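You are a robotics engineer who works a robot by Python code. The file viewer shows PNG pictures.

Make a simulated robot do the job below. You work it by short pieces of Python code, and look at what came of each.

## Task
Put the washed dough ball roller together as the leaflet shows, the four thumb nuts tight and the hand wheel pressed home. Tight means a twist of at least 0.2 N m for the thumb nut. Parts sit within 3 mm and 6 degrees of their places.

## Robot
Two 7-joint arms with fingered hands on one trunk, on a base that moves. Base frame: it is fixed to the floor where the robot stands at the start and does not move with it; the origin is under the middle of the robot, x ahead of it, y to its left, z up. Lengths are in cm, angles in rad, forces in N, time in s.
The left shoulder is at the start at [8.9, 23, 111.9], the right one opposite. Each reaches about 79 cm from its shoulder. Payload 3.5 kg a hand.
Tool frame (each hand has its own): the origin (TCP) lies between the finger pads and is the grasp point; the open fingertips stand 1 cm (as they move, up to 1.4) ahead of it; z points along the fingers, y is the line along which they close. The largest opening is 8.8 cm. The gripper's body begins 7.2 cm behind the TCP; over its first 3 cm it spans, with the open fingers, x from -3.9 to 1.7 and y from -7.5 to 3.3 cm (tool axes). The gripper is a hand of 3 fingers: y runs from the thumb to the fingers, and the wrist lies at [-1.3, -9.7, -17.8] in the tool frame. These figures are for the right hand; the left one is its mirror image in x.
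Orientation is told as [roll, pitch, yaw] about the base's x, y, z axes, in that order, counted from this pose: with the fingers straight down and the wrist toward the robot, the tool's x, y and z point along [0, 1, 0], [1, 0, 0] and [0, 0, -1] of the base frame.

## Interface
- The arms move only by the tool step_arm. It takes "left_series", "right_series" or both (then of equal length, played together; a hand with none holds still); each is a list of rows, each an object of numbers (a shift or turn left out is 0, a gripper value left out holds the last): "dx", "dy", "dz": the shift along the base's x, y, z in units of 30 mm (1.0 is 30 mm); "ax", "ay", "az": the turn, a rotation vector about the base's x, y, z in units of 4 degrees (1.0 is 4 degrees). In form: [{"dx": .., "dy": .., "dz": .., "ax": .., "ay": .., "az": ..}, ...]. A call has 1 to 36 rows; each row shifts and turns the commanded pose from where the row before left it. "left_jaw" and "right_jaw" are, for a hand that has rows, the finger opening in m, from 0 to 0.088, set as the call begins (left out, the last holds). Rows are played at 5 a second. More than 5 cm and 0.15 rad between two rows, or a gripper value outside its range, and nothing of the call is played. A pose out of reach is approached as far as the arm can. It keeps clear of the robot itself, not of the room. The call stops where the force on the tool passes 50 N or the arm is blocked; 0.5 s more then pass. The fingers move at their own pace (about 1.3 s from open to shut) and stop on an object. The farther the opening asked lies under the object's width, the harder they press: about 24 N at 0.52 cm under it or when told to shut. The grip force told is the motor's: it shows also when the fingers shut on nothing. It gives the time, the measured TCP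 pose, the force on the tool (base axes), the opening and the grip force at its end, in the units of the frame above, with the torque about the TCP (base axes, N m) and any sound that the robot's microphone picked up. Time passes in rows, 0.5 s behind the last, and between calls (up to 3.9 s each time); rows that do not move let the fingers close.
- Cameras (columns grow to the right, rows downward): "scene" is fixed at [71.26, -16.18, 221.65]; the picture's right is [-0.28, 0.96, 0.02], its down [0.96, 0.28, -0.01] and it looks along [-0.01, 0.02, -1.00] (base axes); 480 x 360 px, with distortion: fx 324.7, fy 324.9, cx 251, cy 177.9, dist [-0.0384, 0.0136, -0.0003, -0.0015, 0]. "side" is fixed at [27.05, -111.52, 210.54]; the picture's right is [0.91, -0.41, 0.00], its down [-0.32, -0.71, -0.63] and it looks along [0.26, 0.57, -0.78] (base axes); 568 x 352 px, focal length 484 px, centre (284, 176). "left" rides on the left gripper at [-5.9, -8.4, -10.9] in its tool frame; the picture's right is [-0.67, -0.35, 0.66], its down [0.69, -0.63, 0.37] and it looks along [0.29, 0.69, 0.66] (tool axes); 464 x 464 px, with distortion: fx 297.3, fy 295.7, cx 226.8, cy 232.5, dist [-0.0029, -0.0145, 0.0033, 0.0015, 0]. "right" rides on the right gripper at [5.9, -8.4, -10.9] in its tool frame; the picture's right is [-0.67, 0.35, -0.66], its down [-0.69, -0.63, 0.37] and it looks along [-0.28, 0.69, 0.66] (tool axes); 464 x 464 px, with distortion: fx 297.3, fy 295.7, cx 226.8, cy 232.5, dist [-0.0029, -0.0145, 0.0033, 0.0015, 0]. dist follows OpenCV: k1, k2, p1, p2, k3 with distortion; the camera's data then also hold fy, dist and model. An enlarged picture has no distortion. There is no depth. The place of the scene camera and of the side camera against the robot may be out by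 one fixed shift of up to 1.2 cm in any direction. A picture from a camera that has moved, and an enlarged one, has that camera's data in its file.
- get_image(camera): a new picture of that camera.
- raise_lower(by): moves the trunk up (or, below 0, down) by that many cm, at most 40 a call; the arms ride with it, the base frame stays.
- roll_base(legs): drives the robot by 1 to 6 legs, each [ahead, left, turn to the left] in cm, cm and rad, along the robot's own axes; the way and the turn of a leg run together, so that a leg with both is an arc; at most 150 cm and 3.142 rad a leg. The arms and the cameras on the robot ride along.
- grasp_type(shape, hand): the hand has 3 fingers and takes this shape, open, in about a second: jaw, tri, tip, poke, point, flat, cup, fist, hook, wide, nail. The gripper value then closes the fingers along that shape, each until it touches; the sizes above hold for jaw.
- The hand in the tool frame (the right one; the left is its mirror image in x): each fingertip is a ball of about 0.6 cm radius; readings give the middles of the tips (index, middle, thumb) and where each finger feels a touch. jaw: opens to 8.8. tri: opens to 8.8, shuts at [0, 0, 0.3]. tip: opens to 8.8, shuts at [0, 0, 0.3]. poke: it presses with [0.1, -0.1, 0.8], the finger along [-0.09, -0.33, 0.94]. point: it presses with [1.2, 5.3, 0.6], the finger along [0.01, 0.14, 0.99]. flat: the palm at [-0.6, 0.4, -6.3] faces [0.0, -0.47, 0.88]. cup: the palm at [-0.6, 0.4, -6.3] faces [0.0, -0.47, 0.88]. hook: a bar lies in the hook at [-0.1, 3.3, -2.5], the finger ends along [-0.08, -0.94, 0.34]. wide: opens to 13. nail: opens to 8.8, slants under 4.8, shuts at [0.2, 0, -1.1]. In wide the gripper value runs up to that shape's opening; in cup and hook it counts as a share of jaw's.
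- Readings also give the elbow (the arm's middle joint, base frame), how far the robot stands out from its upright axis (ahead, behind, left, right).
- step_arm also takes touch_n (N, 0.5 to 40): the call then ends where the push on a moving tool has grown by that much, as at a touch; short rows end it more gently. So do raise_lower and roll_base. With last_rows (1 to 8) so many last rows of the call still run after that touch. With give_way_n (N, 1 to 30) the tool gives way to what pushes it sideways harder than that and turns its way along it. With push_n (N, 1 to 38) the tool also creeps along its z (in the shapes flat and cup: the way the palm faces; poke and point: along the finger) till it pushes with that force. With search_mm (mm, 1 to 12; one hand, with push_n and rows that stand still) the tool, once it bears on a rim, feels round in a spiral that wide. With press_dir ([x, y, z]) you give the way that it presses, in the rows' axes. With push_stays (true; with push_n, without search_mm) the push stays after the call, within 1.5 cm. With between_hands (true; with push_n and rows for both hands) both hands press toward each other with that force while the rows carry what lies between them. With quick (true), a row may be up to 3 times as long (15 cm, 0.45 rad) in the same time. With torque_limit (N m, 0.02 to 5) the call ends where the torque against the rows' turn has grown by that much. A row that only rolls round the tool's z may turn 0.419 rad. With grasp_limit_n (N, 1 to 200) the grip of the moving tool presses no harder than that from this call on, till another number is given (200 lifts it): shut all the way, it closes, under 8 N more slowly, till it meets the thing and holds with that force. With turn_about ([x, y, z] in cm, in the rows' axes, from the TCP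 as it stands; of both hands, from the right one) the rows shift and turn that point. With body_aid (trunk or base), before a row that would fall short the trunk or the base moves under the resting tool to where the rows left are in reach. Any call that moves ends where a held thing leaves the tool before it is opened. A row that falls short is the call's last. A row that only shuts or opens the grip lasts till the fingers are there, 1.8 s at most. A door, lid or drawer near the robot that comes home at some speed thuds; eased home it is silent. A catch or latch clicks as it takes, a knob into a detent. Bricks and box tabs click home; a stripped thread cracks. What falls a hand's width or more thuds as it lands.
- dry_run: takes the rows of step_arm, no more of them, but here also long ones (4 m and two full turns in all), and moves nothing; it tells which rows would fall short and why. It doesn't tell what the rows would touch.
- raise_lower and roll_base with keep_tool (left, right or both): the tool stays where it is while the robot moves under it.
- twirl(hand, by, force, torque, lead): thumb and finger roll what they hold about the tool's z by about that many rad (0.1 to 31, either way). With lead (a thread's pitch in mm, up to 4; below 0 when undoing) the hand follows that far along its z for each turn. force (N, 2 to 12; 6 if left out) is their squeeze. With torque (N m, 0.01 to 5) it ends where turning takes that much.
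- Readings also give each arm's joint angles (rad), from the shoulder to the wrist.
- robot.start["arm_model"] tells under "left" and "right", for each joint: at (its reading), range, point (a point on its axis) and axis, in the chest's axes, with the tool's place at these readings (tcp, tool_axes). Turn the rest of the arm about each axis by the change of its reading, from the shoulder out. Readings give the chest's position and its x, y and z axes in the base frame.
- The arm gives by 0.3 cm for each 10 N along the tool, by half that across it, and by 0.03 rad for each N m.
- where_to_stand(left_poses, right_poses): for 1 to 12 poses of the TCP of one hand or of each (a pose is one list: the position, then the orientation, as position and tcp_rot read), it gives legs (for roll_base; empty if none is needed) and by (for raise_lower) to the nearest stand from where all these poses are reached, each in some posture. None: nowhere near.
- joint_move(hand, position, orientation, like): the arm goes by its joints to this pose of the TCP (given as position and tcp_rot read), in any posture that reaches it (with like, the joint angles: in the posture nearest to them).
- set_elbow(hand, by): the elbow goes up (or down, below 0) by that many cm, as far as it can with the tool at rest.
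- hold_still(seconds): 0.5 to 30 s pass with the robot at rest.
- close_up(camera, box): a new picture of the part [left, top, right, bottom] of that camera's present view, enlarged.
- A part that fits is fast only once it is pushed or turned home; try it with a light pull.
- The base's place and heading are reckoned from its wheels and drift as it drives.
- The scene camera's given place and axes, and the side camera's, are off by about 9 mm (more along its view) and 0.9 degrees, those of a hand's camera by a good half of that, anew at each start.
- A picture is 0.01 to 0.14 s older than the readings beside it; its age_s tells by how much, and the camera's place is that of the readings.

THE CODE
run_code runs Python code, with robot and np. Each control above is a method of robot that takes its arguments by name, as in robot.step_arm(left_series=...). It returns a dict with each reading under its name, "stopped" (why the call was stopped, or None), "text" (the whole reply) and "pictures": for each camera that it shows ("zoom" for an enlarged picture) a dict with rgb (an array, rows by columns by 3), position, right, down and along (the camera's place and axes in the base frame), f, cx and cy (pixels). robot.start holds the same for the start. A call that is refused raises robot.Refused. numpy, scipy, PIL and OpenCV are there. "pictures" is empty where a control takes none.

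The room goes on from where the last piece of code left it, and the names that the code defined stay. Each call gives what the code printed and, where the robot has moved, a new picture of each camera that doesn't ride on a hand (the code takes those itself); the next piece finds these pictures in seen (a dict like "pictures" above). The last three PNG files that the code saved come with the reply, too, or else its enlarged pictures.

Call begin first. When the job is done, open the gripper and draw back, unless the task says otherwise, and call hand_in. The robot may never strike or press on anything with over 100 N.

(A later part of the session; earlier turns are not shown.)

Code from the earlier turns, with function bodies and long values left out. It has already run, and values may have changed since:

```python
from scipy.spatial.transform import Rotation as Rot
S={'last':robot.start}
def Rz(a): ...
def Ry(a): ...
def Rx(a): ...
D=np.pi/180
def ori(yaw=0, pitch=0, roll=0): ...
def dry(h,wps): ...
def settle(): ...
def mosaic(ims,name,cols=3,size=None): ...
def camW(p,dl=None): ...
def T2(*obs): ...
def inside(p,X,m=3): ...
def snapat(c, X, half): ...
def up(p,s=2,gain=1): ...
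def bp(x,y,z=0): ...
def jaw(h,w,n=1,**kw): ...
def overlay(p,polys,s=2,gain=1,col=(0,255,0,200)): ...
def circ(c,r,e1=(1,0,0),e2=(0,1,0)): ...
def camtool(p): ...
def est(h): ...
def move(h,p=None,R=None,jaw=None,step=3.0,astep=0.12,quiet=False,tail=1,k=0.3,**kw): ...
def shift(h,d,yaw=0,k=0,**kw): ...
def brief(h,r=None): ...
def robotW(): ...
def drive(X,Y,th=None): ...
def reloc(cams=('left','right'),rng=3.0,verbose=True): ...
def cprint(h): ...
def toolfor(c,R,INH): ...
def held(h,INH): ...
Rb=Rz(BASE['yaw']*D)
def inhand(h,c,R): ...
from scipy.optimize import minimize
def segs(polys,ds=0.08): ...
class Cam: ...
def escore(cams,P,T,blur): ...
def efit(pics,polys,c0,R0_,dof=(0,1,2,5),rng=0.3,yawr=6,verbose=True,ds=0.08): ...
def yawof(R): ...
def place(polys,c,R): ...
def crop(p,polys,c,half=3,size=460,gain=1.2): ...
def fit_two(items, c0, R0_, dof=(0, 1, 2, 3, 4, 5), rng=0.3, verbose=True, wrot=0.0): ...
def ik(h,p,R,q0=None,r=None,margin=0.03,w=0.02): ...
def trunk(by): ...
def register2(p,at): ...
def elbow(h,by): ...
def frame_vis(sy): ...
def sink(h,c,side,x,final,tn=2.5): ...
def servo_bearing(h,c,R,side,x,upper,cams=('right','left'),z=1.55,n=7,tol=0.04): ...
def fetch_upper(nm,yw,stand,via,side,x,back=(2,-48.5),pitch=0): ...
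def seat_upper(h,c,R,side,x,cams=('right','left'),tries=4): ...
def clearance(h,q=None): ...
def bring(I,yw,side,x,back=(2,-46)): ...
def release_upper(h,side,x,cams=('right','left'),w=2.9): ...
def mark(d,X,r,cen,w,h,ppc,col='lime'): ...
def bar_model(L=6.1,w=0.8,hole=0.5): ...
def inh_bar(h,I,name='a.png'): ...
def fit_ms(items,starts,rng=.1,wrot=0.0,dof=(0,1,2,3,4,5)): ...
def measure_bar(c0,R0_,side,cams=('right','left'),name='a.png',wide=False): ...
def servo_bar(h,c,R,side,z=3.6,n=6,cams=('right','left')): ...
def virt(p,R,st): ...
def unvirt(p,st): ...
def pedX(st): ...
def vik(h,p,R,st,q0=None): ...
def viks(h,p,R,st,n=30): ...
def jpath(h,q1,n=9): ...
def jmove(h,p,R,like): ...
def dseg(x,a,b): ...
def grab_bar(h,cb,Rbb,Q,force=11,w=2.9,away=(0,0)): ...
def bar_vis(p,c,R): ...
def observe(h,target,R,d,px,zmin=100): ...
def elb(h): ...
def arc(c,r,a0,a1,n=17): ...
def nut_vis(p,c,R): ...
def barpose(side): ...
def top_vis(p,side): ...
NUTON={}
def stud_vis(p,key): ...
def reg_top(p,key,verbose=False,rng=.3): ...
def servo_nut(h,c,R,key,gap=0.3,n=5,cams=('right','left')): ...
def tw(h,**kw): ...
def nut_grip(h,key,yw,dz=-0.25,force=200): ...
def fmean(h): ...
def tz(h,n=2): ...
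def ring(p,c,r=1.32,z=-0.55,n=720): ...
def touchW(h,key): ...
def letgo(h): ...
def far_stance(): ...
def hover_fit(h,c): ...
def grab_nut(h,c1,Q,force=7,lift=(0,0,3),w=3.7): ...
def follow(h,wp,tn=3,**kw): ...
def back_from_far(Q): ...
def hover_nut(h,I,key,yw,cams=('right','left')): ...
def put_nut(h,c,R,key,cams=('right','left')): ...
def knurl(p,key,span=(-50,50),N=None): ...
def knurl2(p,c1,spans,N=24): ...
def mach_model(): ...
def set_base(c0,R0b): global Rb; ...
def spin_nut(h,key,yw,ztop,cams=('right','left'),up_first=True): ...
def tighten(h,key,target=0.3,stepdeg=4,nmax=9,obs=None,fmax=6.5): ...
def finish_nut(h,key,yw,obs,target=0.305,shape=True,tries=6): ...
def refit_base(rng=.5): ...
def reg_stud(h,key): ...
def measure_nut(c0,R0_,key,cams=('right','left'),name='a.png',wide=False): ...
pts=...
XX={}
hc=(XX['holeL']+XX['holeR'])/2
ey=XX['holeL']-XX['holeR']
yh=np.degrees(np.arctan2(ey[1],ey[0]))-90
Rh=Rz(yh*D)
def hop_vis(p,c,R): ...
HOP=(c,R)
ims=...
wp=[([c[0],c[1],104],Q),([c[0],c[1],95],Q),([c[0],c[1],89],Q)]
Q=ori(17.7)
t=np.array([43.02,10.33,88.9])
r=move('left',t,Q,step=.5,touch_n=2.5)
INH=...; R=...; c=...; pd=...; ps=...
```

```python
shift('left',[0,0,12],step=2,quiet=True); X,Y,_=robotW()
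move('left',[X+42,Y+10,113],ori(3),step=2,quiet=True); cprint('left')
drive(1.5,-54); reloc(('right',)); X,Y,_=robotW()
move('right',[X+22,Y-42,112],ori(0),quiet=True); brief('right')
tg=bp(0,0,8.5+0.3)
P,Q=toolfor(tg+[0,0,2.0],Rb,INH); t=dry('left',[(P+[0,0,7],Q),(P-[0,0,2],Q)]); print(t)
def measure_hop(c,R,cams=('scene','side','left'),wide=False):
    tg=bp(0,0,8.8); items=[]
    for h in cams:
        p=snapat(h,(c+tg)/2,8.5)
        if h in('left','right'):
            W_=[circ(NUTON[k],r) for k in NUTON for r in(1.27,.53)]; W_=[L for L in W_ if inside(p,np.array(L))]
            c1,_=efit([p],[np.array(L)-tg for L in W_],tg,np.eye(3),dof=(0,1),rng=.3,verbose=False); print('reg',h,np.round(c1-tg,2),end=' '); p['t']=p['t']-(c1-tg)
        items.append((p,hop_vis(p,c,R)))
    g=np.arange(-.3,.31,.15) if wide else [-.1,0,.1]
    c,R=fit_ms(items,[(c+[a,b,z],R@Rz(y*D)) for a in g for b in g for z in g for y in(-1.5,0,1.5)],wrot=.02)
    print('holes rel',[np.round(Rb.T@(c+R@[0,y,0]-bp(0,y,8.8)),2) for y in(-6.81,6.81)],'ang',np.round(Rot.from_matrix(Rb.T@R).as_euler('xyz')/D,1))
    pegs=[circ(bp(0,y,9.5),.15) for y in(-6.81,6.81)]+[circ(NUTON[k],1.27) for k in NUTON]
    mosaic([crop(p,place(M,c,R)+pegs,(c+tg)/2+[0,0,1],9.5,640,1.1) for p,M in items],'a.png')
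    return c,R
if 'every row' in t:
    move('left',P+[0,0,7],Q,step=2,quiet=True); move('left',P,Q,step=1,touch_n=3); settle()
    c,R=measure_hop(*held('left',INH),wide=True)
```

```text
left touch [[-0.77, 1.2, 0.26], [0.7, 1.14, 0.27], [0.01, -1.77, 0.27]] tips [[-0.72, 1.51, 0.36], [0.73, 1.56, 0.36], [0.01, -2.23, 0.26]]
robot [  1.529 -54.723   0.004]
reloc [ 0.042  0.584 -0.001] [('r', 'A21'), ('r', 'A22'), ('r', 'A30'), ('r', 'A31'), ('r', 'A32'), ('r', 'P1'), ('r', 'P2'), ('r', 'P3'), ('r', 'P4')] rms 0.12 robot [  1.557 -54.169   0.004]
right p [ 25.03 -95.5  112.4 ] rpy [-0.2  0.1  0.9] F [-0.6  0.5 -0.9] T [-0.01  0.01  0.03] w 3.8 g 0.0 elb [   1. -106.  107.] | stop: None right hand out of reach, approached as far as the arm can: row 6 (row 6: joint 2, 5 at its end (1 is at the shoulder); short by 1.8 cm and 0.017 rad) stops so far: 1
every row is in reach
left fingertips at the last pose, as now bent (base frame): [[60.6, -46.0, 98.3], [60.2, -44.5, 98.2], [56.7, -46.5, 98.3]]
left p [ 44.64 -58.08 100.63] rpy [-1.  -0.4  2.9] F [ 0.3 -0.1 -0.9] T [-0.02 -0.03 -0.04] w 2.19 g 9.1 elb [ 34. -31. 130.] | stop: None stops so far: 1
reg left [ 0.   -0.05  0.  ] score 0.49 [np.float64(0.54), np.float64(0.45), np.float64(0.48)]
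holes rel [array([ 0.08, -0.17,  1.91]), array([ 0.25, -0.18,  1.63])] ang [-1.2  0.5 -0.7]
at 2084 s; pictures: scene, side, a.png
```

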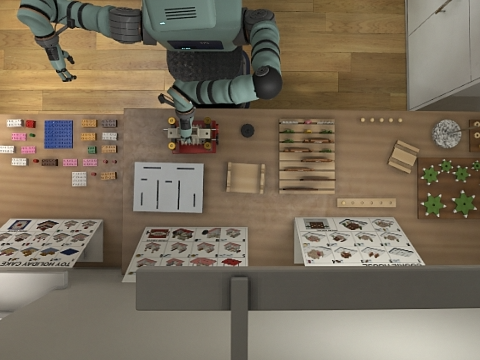

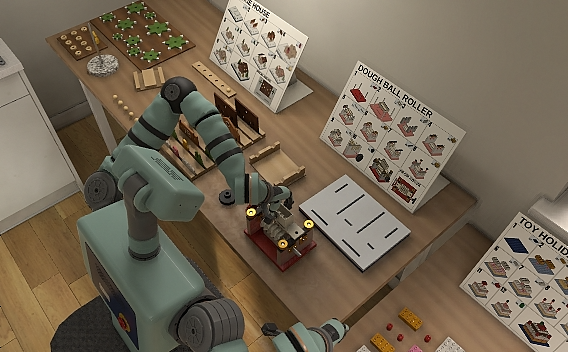

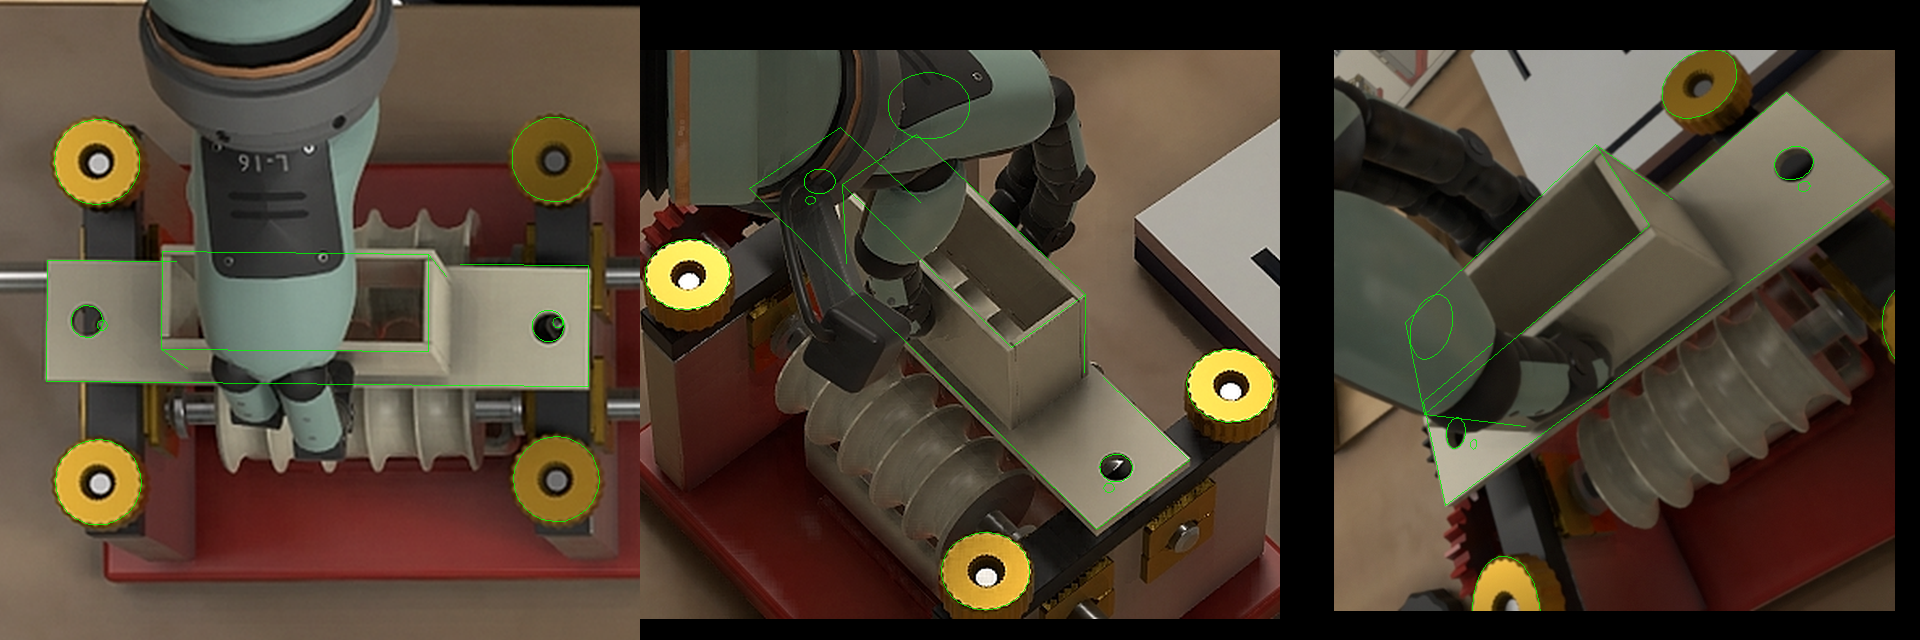

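```python
def hop_err(c,R,z): return [Rb.T@(c+R@[0,y,0]-bp(0,y,8.8+z)) for y in(-6.81,6.81)]
ok=False
for i in range(6):
    e=hop_err(c,R,1.3)
    if max(np.hypot(x[0],x[1]) for x in e)<0.11 and max(abs(x[2]) for x in e)<0.2: ok=True; break
    Rn=Rot.from_rotvec(Rot.from_matrix(Rb@R.T).as_rotvec()*.8).as_matrix()@R; cn=c+(bp(0,0,10.1)-c)*[.85,.85,1]
    P,Q=toolfor(cn,Rn,inhand('left',c,R)); move('left',P,Q,step=.3,k=0,quiet=True); settle(); c,R=measure_hop(cn,Rn)
print(ok)
if ok:
    z0=est('left')[0][2]; r=shift('left',[0,0,-1.6],step=.12,touch_n=3,tail=0); dz=est('left')[0][2]-z0; print('dz',dz); settle(); cprint('left')
    c,R=measure_hop(c+[0,0,dz],R)
```

```text
reg left [-0.06 -0.03  0.  ] score 0.51 [np.float64(0.56), np.float64(0.45), np.float64(0.53)]
holes rel [array([ 0.31, -0.17,  1.38]), array([-0.15, -0.17,  1.32])] ang [-0.2 -0.5  1.9]
reg left [ 0.13 -0.01  0.  ] score 0.48 [np.float64(0.55), np.float64(0.46), np.float64(0.44)]
holes rel [array([-0.15,  0.04,  1.26]), array([0.1 , 0.04, 1.34])] ang [ 0.3  0.4 -1.1]
reg left [ 0.06 -0.02  0.  ] score 0.47 [np.float64(0.57), np.float64(0.42), np.float64(0.43)]
holes rel [array([0.07, 0.06, 1.31]), array([0.02, 0.06, 1.08])] ang [-1.   0.2  0.2]
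reg left [-0.01 -0.07  0.  ] score 0.49 [np.float64(0.56), np.float64(0.45), np.float64(0.45)]
holes rel [array([-0.07,  0.03,  1.37]), array([-0.03,  0.03,  1.45])] ang [ 0.3  0.1 -0.1]
True
left p [ 44.31 -58.07  99.02] rpy [ 0.5 -1.   2.9] F [ 0.4 -0.4  0.3] T [-0.01 -0.01  0.  ] w 2.15 g 8.9 elb [ 35. -31. 130.] | stop: stopped in row 14 (left hand): the force on the tool changed by as much as was asked stops so far: 1
dz -1.24568826842534
left touch [[-0.77, 1.16, 0.34], [0.7, 1.27, 0.46], [-0.16, -1.8, 0.23]] tips [[-0.78, 1.63, 0.45], [0.68, 1.71, 0.38], [-0.12, -2.21, 0.3]]
reg left [0.58 0.89 0.  ] score 0.41 [np.float64(0.58), np.float64(0.47), np.float64(0.17)]
holes rel [array([ 0.07, -0.12,  0.1 ]), array([-0.05, -0.12,  0.22])] ang [0.5 0.9 0.5]
at 2092 s; pictures: scene, side, a.png
```

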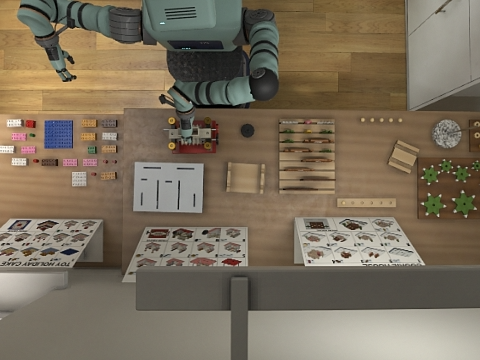

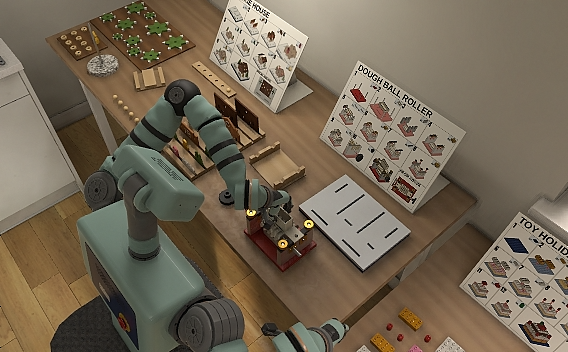

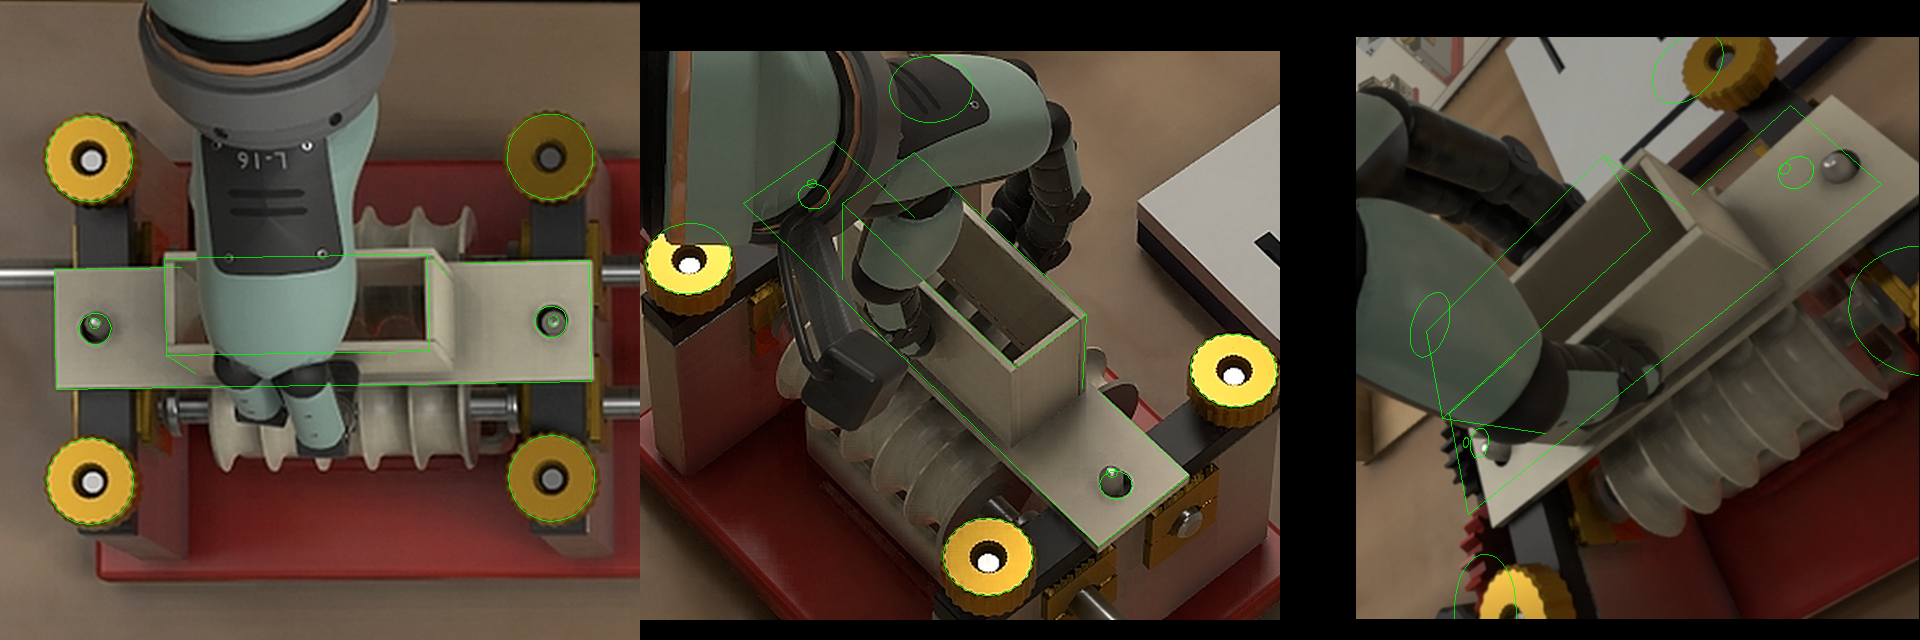

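```python
jaw('left',4.4,n=2); cprint('left'); shift('left',[0,0,4],step=1,quiet=True); shift('left',[0,0,8],step=2,quiet=True)
X,Y,_=robotW(); move('left',[X+40,Y+34,116],ori(0),quiet=True); settle()
c,R=measure_hop(bp(0,0,8.8),Rb,cams=('scene','side'))
w0=np.array([41.5,-35,87.5]); ps=snapat('scene',w0,4); pd=snapat('side',w0,4)
mosaic([up(ps,2,1.8),up(pd,2,1.8)],'b.png',1)
```

```text
left touch None tips [[-0.72, 2.79, 0.39], [0.63, 2.84, 0.38], [0.05, -2.89, 0.26]]
score 0.71 [np.float64(0.75), np.float64(0.66)]
holes rel [array([-0.08, -0.12,  0.12]), array([-0.08, -0.12,  0.2 ])] ang [ 0.4 -1.8 -0. ]
at 2100 s; pictures: scene, side, a.png, b.png
```

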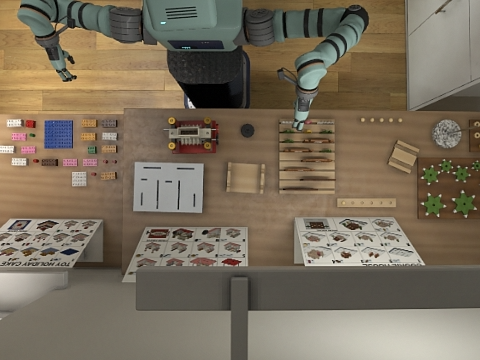

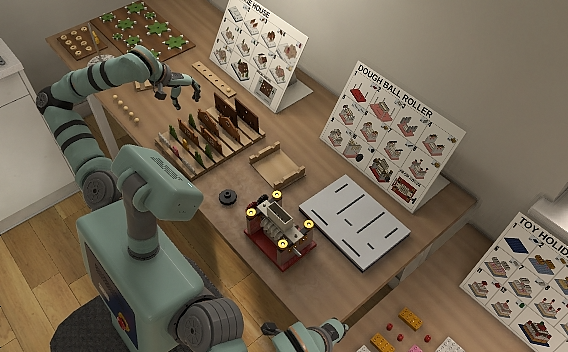

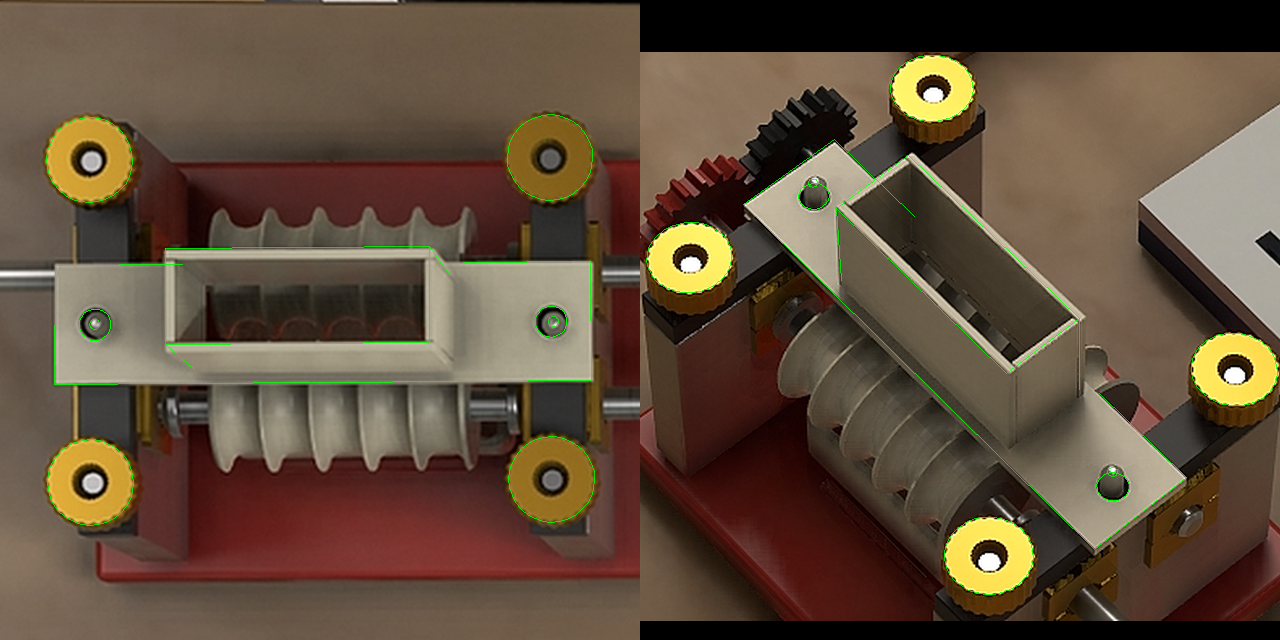

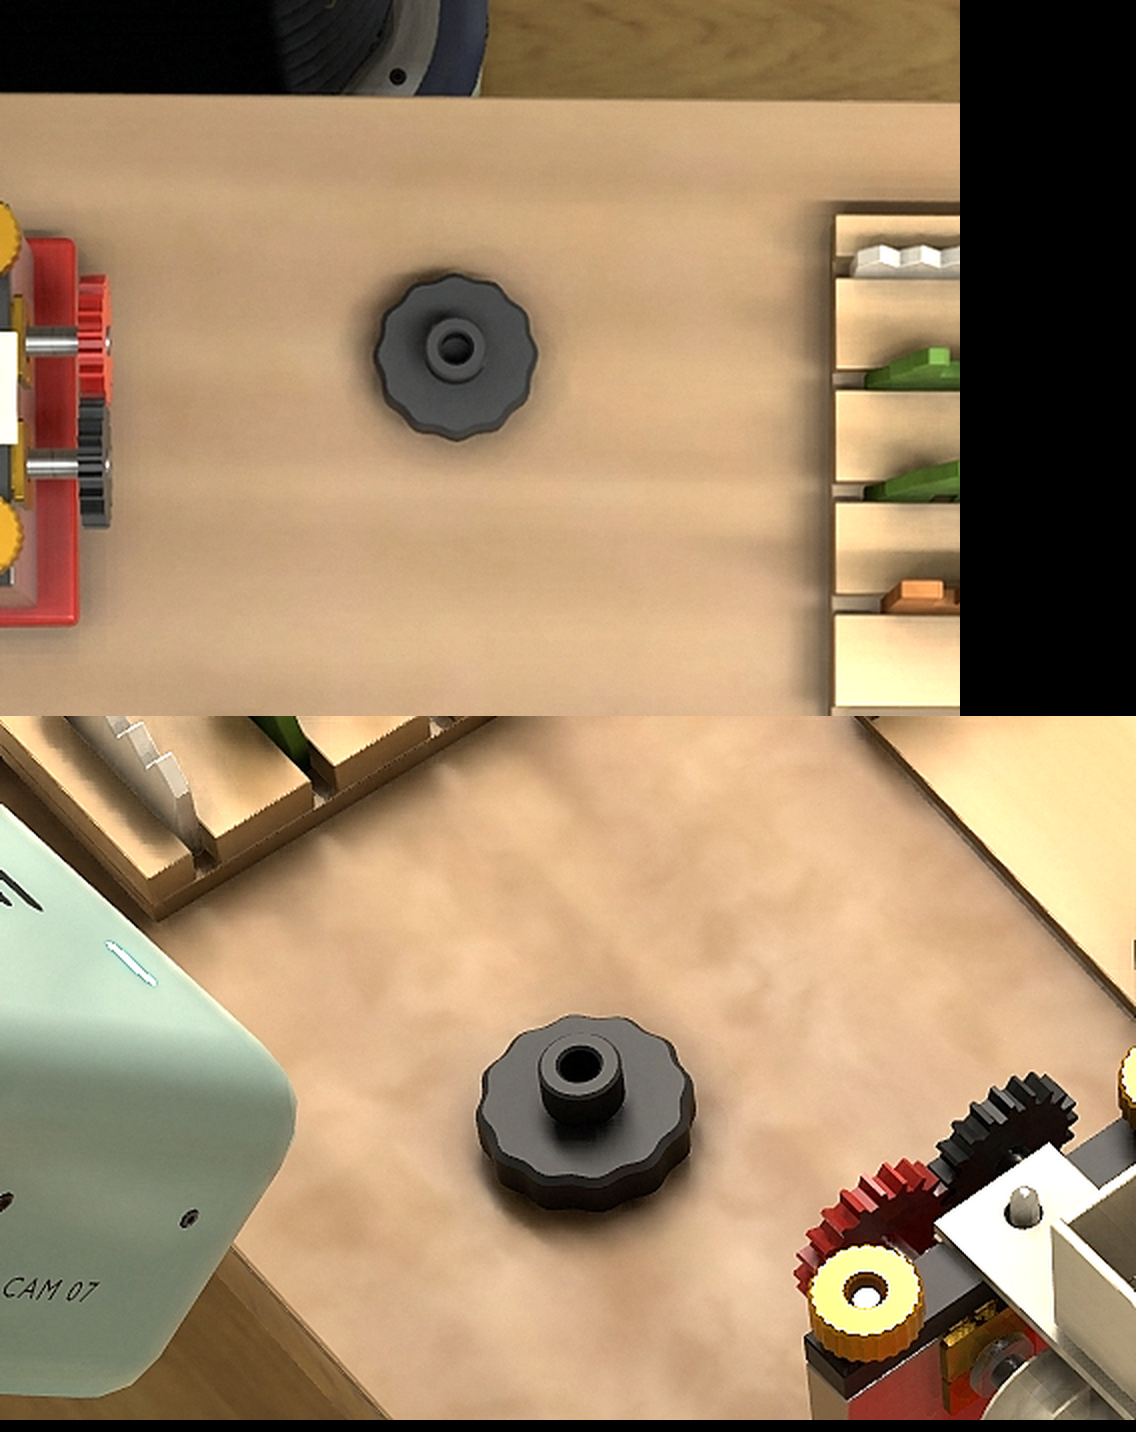

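```python
hub,e=T2((ps,456,348,2),(pd,579,1063-716,2)); print(hub,e)
def wheel_model(rh=.98,ri=.55,rd=2.65,hd=1.6,td=1.2):
    return [circ((0,0,0),rh),circ((0,0,0),ri),circ((0,0,-hd),rd),circ((0,0,-hd),rh),circ((0,0,-hd-td),rd+.1)]
M=place(wheel_model(),hub,np.eye(3))
sh=bp(-2.05,-10,6); a=snapat('scene',sh,4); b=snapat('side',sh,4)
SM=[circ(bp(-2.05,y,6),r,Rb[:,0],Rb[:,2]) for y,r in[(-11.1,.4),(-8,.5)]]
mosaic([crop(ps,M,hub-[0,0,1],3.6,700,1.8),crop(pd,M,hub-[0,0,1],3.6,700,1.8),crop(a,SM,sh,3.6,700,1.5),crop(b,SM,sh,3.6,700,1.5)],'a.png',2)
```

```text
[ 41.349 -35.841  88.76 ] [0.013172732361212247, 0.013172732361206764]
at 2100 s; pictures: a.png
```

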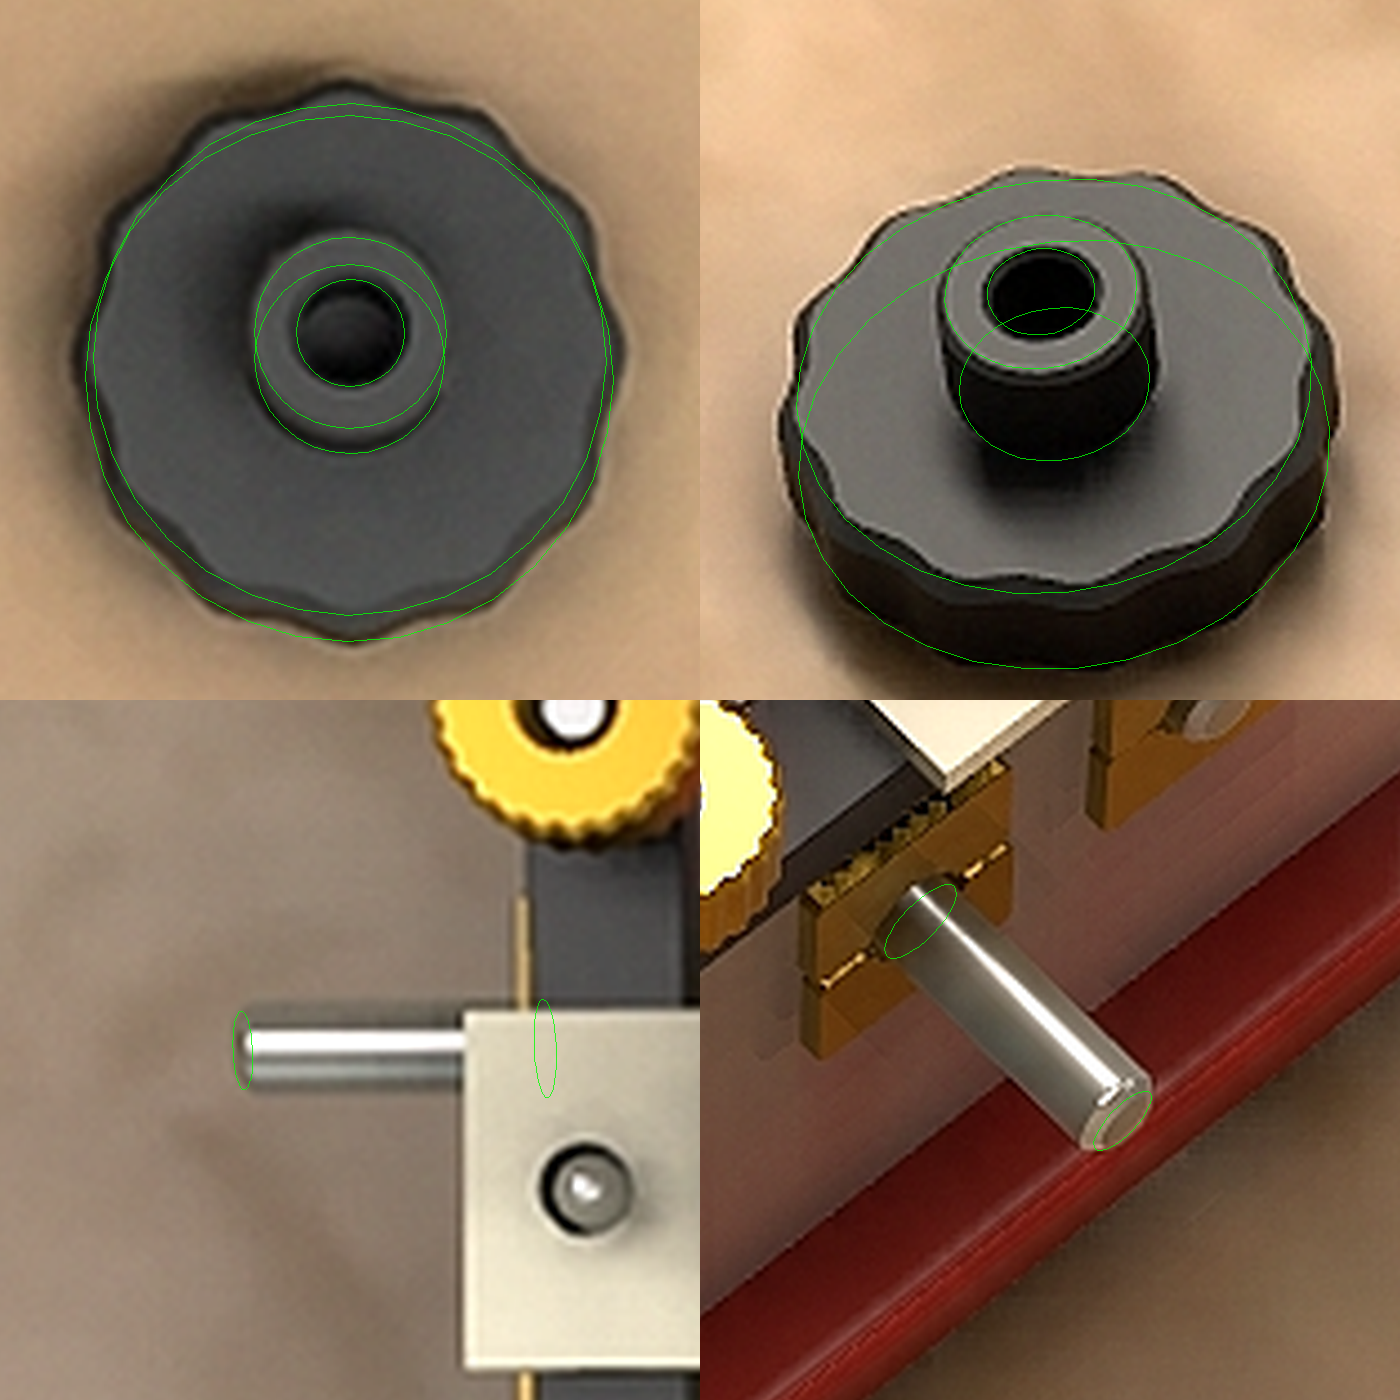

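```python
WH=hub.copy()
def frame_yz(y,z):
    z=np.array(z,float); z/=np.linalg.norm(z); y=np.array(y,float); y-=z*(y@z); y/=np.linalg.norm(y); return np.array([np.cross(y,z),y,z]).T
def axial(sign,a): return frame_yz([np.cos(a*D),0,-np.sin(a*D)],[0,sign,0])
st=(-6,-46,0.0)
print('pick'); vik('left',WH-[0,0,.5],ori(-20),st)
for a in(0,30,60):
    print('a',a)
    print(' L',end=' '); vik('left',[43,-42,109],axial(-1,a),st,q0=[1.5,.7,-.9,2.0,1.8,-1.3,1.2])
    print(' R',end=' '); vik('right',[43,-44,109],axial(1,a),st,q0=[1.5,.7,-.9,2.0,1.8,-1.3,1.2])
    print(' Rfinal',end=' '); vik('right',bp(-2.05,-13,6),Rb@axial(1,a),st,q0=[1.5,.7,-.9,2.0,1.8,-1.3,1.2])
print(S['last']['right_joint angles'],S['last']['left_joint angles'])
```

```text
pick
(-6, -46, 0.0) ped 14.1 err 0.0 [ 1.66  1.11 -1.53  2.22  1.21 -1.26  1.72] mg 0.29 elbow [ 27.  -4. 114.]
a 0
 L (-6, -46, 0.0) ped 14.1 err 0.0 [ 0.68  0.5  -0.13  2.21  1.25 -1.02  1.79] mg 0.3 elbow [ 19. -11.  87.]
 R (-6, -46, 0.0) ped 14.1 err 0.0 [ 0.76  0.32 -0.25  2.17  1.04 -1.08  1.87] mg 0.34 elbow [ 20. -76.  86.]
 Rfinal (-6, -46, 0.0) ped 14.1 err 0.0 [ 0.23  0.56  0.27  1.81  2.23 -1.2   0.76] mg 0.64 elbow [  5. -86.  84.]
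a 30
 L (-6, -46, 0.0) ped 14.1 err 0.0 [ 0.9   0.86 -0.32  2.2   1.46 -1.1   2.48] mg 0.32 elbow [22. -4. 97.]
 R (-6, -46, 0.0) ped 14.1 err 0.0 [ 0.99  0.62 -0.39  2.16  1.29 -1.26  2.6 ] mg 0.35 elbow [ 25. -82.  94.]
 Rfinal (-6, -46, 0.0) ped 14.1 err 0.0 [ 0.23  0.93  0.07  1.87  2.19 -1.08  1.34] mg 0.64 elbow [  6. -94.  91.]
a 60
 L (-6, -46, 0.0) ped 14.1 err 0.0 [ 1.42  1.28 -0.93  2.08  2.01 -0.8   2.61] mg 0.39 elbow [ 23.   0. 113.]
 R (-6, -46, 0.0) ped 14.1 err 0.0 [ 1.41  1.01 -0.84  2.04  1.77 -0.96  2.9 ] mg 0.11 elbow [ 27. -88. 109.]
 Rfinal (-6, -46, 0.0) ped 14.1 err 0.0 [ 0.62  1.51 -0.63  1.82  2.71 -0.89  1.45] mg 0.15 elbow [ 11. -99. 108.]
[2.709, 2.562, -1.433, 2.395, 2.852, -2.431, 1.363] [2.429, 1.963, -1.539, 2.155, 2.311, -1.794, 1.274]
at 2100 s; pictures: none, as the robot has not moved
```

```python
drive(-6,-46)
X,Y,_=robotW(); P=np.array([X+40,Y-28,114.]); Q=ori(10)
q,e,el=ik('right',P,Q,q0=[1.6,1.8,-0.7,2.2,2.4,-1.7,1.1]); print(np.round(q,2),e); jpath('right',q,6)
jmove('right',P,Q,q); move('left',[X+40,Y+20,114],ori(0),quiet=True); settle(); reloc()
QR=axial(1,45); QL=axial(-1,45)
print(dry('right',[([42,-68,113],frame_yz([.85,.25,-.45],[0,.7,-.7])),([43,-60,112],QR),([43,-44,111],QR)]))
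print(dry('left',[(WH+[0,0,10],ori(-20)),(WH-[0,0,.5],ori(-20)),(WH+[0,0,16],ori(-20)),([43,-39,109],frame_yz([.85,-.25,-.45],[0,-.7,-.7])),([43,-42,111],QL)]))
```

```text
robot [ -6.565 -46.03    0.001]
[ 1.61  1.87 -0.69  2.24  2.34 -1.69  1.26] 6.5675948838377094e-06
[ 17. -87. 113.] elbow [ -7. -97. 107.] wrist [ 11. -88. 126.]
[ 19. -86. 115.] elbow [ -6. -98. 112.] wrist [ 13. -86. 128.]
[ 22. -84. 116.] elbow [ -5. -98. 117.] wrist [ 16. -84. 130.]
[ 26. -82. 117.] elbow [ -1. -98. 120.] wrist [ 20. -81. 130.]
[ 30. -78. 116.] elbow [  3. -98. 122.] wrist [ 24. -79. 129.]
[ 33. -74. 114.] elbow [  7. -97. 121.] wrist [ 27. -76. 127.]
right p [ 33.31 -74.03 113.98] rpy [-0.1  0.2 10. ] F [ 0.6 -0.1  0.4] T [-0.    0.02 -0.01] w 3.8 g 0.1 elb [  7. -98. 121.] | stop: None stops so far: 1
[1.758, 1.881, -0.834, 2.251, 2.347, -1.689, 1.262]
reloc [ 0.107 -0.138  0.003] [('l', 'A01'), ('l', 'A02'), ('l', 'A12'), ('l', 'B30'), ('l', 'P2'), ('r', 'A02'), ('r', 'A11'), ('r', 'A12'), ('r', 'A20'), ('r', 'A21'), ('r', 'A22'), ('r', 'A30'), ('r', 'A31'), ('r', 'A32'), ('r', 'P2'), ('r', 'P3')] rms 0.39 robot [ -6.466 -46.308   0.004]
every row is in reach
right fingertips at the last pose, as now bent (base frame): [[55.8, -31.7, 109.8], [54.7, -31.9, 108.7], [51.8, -32.8, 112.7]]
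every row is in reach
left fingertips at the last pose, as now bent (base frame): [[55.7, -30.6, 109.6], [54.7, -30.8, 108.6], [51.3, -31.6, 113.1]]
at 2107 s; pictures: scene, side
```

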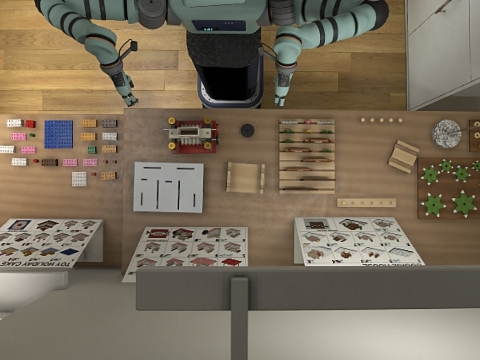

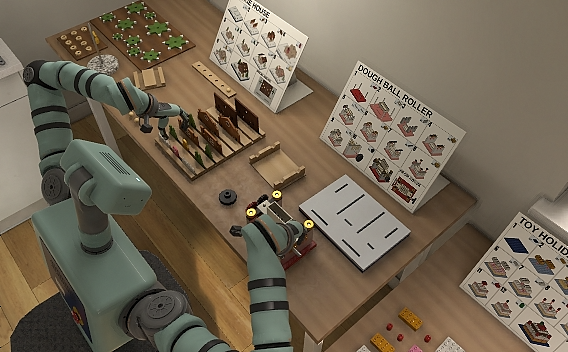

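```python
HD,TD=1.55,1.25
def wheel_vis(p,c,R):
    # c: centre of the hub's end face, R[:,2]: toward the hub's end
    v=R.T@(camW(p)[0]-c); az=np.degrees(np.arctan2(v[1],v[0])); el=np.degrees(np.arctan2(v[2]+1.5,np.hypot(v[0],v[1]))); M=[]
    if v[2]>0.5: M+=[circ((0,0,0),0.99),circ((0,0,0),0.56)]
    if el>3: M+=[arc((0,0,-HD-.05),2.74,0,360,49)]+([arc((0,0,-HD-TD+.1),2.82,az-80,az+80,25)] if el<72 else [])
    elif el<-3: M+=[arc((0,0,-HD-TD+.05),2.74,0,360,49)]+([arc((0,0,-HD-.1),2.82,az-80,az+80,25)] if el>-72 else [])
    else: M+=[arc((0,0,z),2.8,az-80,az+80,25) for z in(-HD,-HD-TD)]
    if -25<el<65:
        for s in(-1,1): a=(az+s*89)*D; M.append([(1.1*np.cos(a),1.1*np.sin(a),z) for z in(-.1,-HD+.1)])
    return M
Q=ori(-20)
follow('left',[(WH+[0,0,16],Q),(WH+[0,0,4],Q)],jaw=3.3)
p=snapat('left',WH,4); c1,_=fit_two([(p,wheel_vis(p,WH,np.eye(3)))],WH,np.eye(3),dof=(0,1),rng=.4); c1=c1+(est('left')[0]-camtool(p)[0])*[.5,.5,0]; print(c1)
im1=crop(p,place(wheel_vis(p,c1,np.eye(3)),c1,np.eye(3)),c1-[0,0,1],4,700,2)
r=move('left',[c1[0],c1[1],89.1],Q,step=.6,touch_n=2.5,k=0); cprint('left')
if not r['stopped']:
    shift('left',[0,0,-1.0],step=.12,touch_n=2,tail=0); cprint('left')
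    shift('left',[0,0,.04],quiet=True); jaw('left',0,n=3,grasp_limit_n=13); settle(); cprint('left'); brief('left')
    INH=inhand('left',np.array([c1[0],c1[1],WH[2]]),np.eye(3)); print(INH[0])
    shift('left',[0,0,1],step=.4,quiet=True); shift('left',[0,0,2],step=.7); settle(); cprint('left')
    p=snapat('left',est('left')[0],4); c,R=held('left',INH)
    mosaic([im1,crop(p,place(wheel_vis(p,c,R),c,R),c-[0,0,1],4,700,2)],'a.png')
```

```text
left p [ 41.44 -35.95 104.58] rpy [ -0.1   0.2 -19.9] F [ 0.6 -0.8  0. ] T [ 0.03 -0.02 -0.01] w 3.28 g 0.0 elb [ 23.  -5. 125.] | stop: None stops so far: 1
left p [ 41.27 -35.92  92.7 ] rpy [ -0.1   0.2 -19.9] F [-0.1 -0.2 -0.3] T [-0.02 -0.03  0.01] w 3.28 g 0.1 elb [ 26.  -5. 119.] | stop: None stops so far: 1
fit shift [-0.01 -0.16  0.  ] rot [0. 0. 0.] score 0.44
[ 41.337 -35.998  88.76 ]
left p [ 41.46 -35.98  89.09] rpy [ -0.1   0.2 -19.9] F [0.6 0.6 0.1] T [-0.01 -0.02 -0.02] w 3.28 g 0.2 elb [ 27.  -5. 117.] | stop: None stops so far: 1
left touch None tips [[-0.66, 2.2, 0.43], [0.63, 2.3, 0.26], [0.03, -2.27, 0.22]]
left p [ 41.32 -36.    88.57] rpy [ -0.1   0.1 -19.9] F [-1.  -0.4  1.2] T [-0.01 -0.02 -0.01] w 3.31 g 0.0 elb [ 27.  -5. 116.] | stop: stopped in row 8 (left hand): the force on the tool changed by as much as was asked stops so far: 1
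left touch [[-1.01, 2.26, 0.97], None, None] tips [[-0.66, 2.2, 0.43], [0.63, 2.3, 0.26], [0.03, -2.27, 0.22]]
left touch [[-0.7, 0.58, 0.28], [0.49, 0.74, 0.3], [-0.05, -1.28, 0.3]] tips [[-0.85, 0.91, 0.34], [0.72, 1.03, 0.38], [0.0, -1.64, 0.23]]
left p [ 41.3  -35.95  88.41] rpy [ -0.1   0.2 -19.9] F [-0.5  0.1 -0. ] T [0.01 0.02 0.01] w 1.35 g 10.5 elb [ 27.  -5. 116.] | stop: None stops so far: 1
[ 0.005  0.021 -0.15 ]
left p [ 41.4  -36.02  91.74] rpy [ -0.1   0.2 -19.9] F [ 0.1  0.1 -0.7] T [-0.   -0.01  0.02] w 1.32 g 13.1 elb [ 26.  -4. 118.] | stop: None stops so far: 1
left touch [[-0.56, 0.43, 0.27], [0.52, 0.74, 0.32], [0.03, -1.34, 0.2]] tips [[-0.8, 0.79, 0.29], [0.78, 0.98, 0.29], [0.0, -1.64, 0.23]]
at 2124 s; pictures: scene, side, a.png
```

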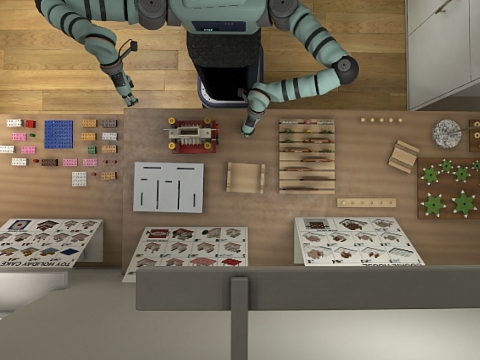

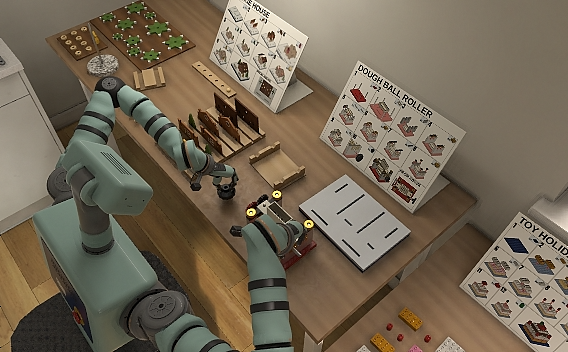

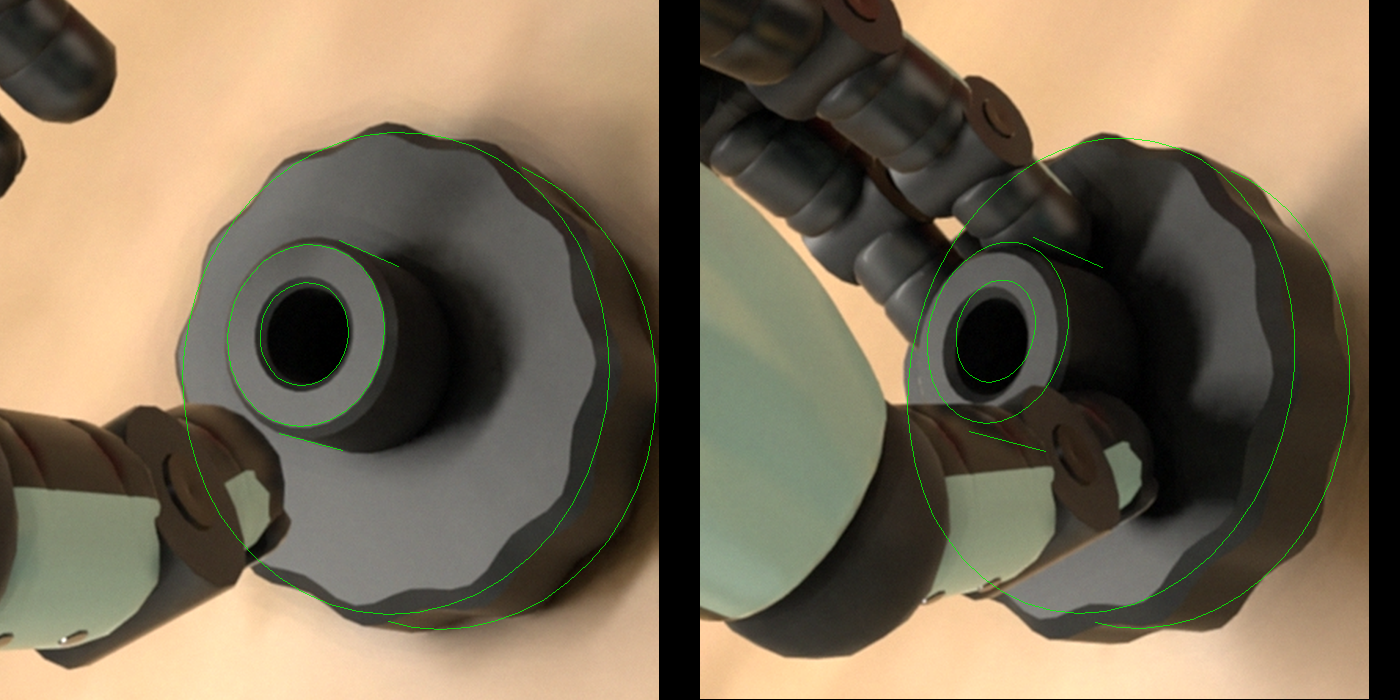

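```python
WP=dict(HD=1.45,TD=1.3,r0=2.62,a=.09,phi=0.)
def lobes(z,dr,a0=0,a1=360,n=145):
    t=np.linspace(a0*D,a1*D,n); r=WP['r0']+dr+WP['a']*np.cos(12*(t-WP['phi']*D)); return np.stack([r*np.cos(t),r*np.sin(t),z+0*t],1)
def wheel_vis(p,c,R):
    HD,TD=WP['HD'],WP['TD']
    v=R.T@(camW(p)[0]-c); az=np.degrees(np.arctan2(v[1],v[0])); el=np.degrees(np.arctan2(v[2]+HD+TD/2,np.hypot(v[0],v[1]))); M=[]
    if v[2]>2: M+=[circ((0,0,0),r) for r in(0.99,0.99,0.62,0.62)]
    if el>6: M+=[lobes(-HD,0)]+([lobes(-HD-TD+.17,.17,az-80,az+80,65)] if el<75 else [])
    elif el<-6: M+=[lobes(-HD-TD,0)]+([lobes(-HD-.17,.17,az-80,az+80,65)] if el>-75 else [])
    else: M+=[lobes(z,0,az-80,az+80,65) for z in(-HD,-HD-TD)]
    if -25<el<65:
        for s in(-1,1): a=(az+s*89)*D; M+=[[(1.1*np.cos(a),1.1*np.sin(a),z) for z in(-.1,-HD+.1)]]*2
    return M
def wsc(x,b):
    WP.update(HD=x[0],TD=x[1],r0=x[2],a=x[3],phi=x[4]*20); s=0
    for pic in(ps,pd):
        P_,T_=segs(wheel_vis(pic,WH,np.eye(3))); s+=escore([CC[id(pic)]],WH+P_,T_,b)
    return -s
CC={id(x):Cam(x,WH) for x in(ps,pd)}
x=np.array([1.45,1.3,2.62,.09,0.0])
for b in(.06,.025): s=minimize(lambda x:wsc(x,b),x,method='Nelder-Mead',options=dict(initial_simplex=np.vstack([x,x+.06*np.eye(5)]),xatol=.004,fatol=1e-4)); x=s.x; print(x,s.fun)
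wsc(x,.025)
def fit_wheel(pics,c0,R0_,g=(-.15,0,.15),spins=(-10,-5,0,5,10,15),tilts=(0,),dof=(0,1,2,3,4,5)):
    items=[(p,wheel_vis(p,c0,R0_)) for p in pics]
    st=[(c0+[a,b,z],R0_@Rx(u*D)@Ry(v*D)@Rz(s*D)) for a in g for b in g for z in g for s in spins for u in tilts for v in tilts]
    c,R=fit_ms(items,st,wrot=.03,dof=dof); return c,R,items
c,R=held('left',INH); a=snapat('scene',c,4); b=snapat('side',c,4)
c,R,items=fit_wheel([p,a,b],c,R); INH=inhand('left',c,R); print(INH)
mosaic([crop(pd,place(wheel_vis(pd,WH,np.eye(3)),WH,np.eye(3)),WH-[0,0,1],4,480,2)]+[crop(x,place(M,c,R),c-[0,0,1],4,480,2) for x,M in items],'a.png',4)
```

```text
[1.346 1.635 2.605 0.065 0.08 ] -1.5424508233254568
[1.355 1.604 2.613 0.067 0.071] -1.515509141328315
score 0.53 [np.float64(0.62), np.float64(0.21), np.float64(0.76)]
(array([ 0.043, -0.217, -0.457]), array([[ 0.317,  0.948,  0.024],
       [ 0.949, -0.316, -0.012],
       [-0.004,  0.027, -1.   ]]))
at 2124 s; pictures: a.png
```

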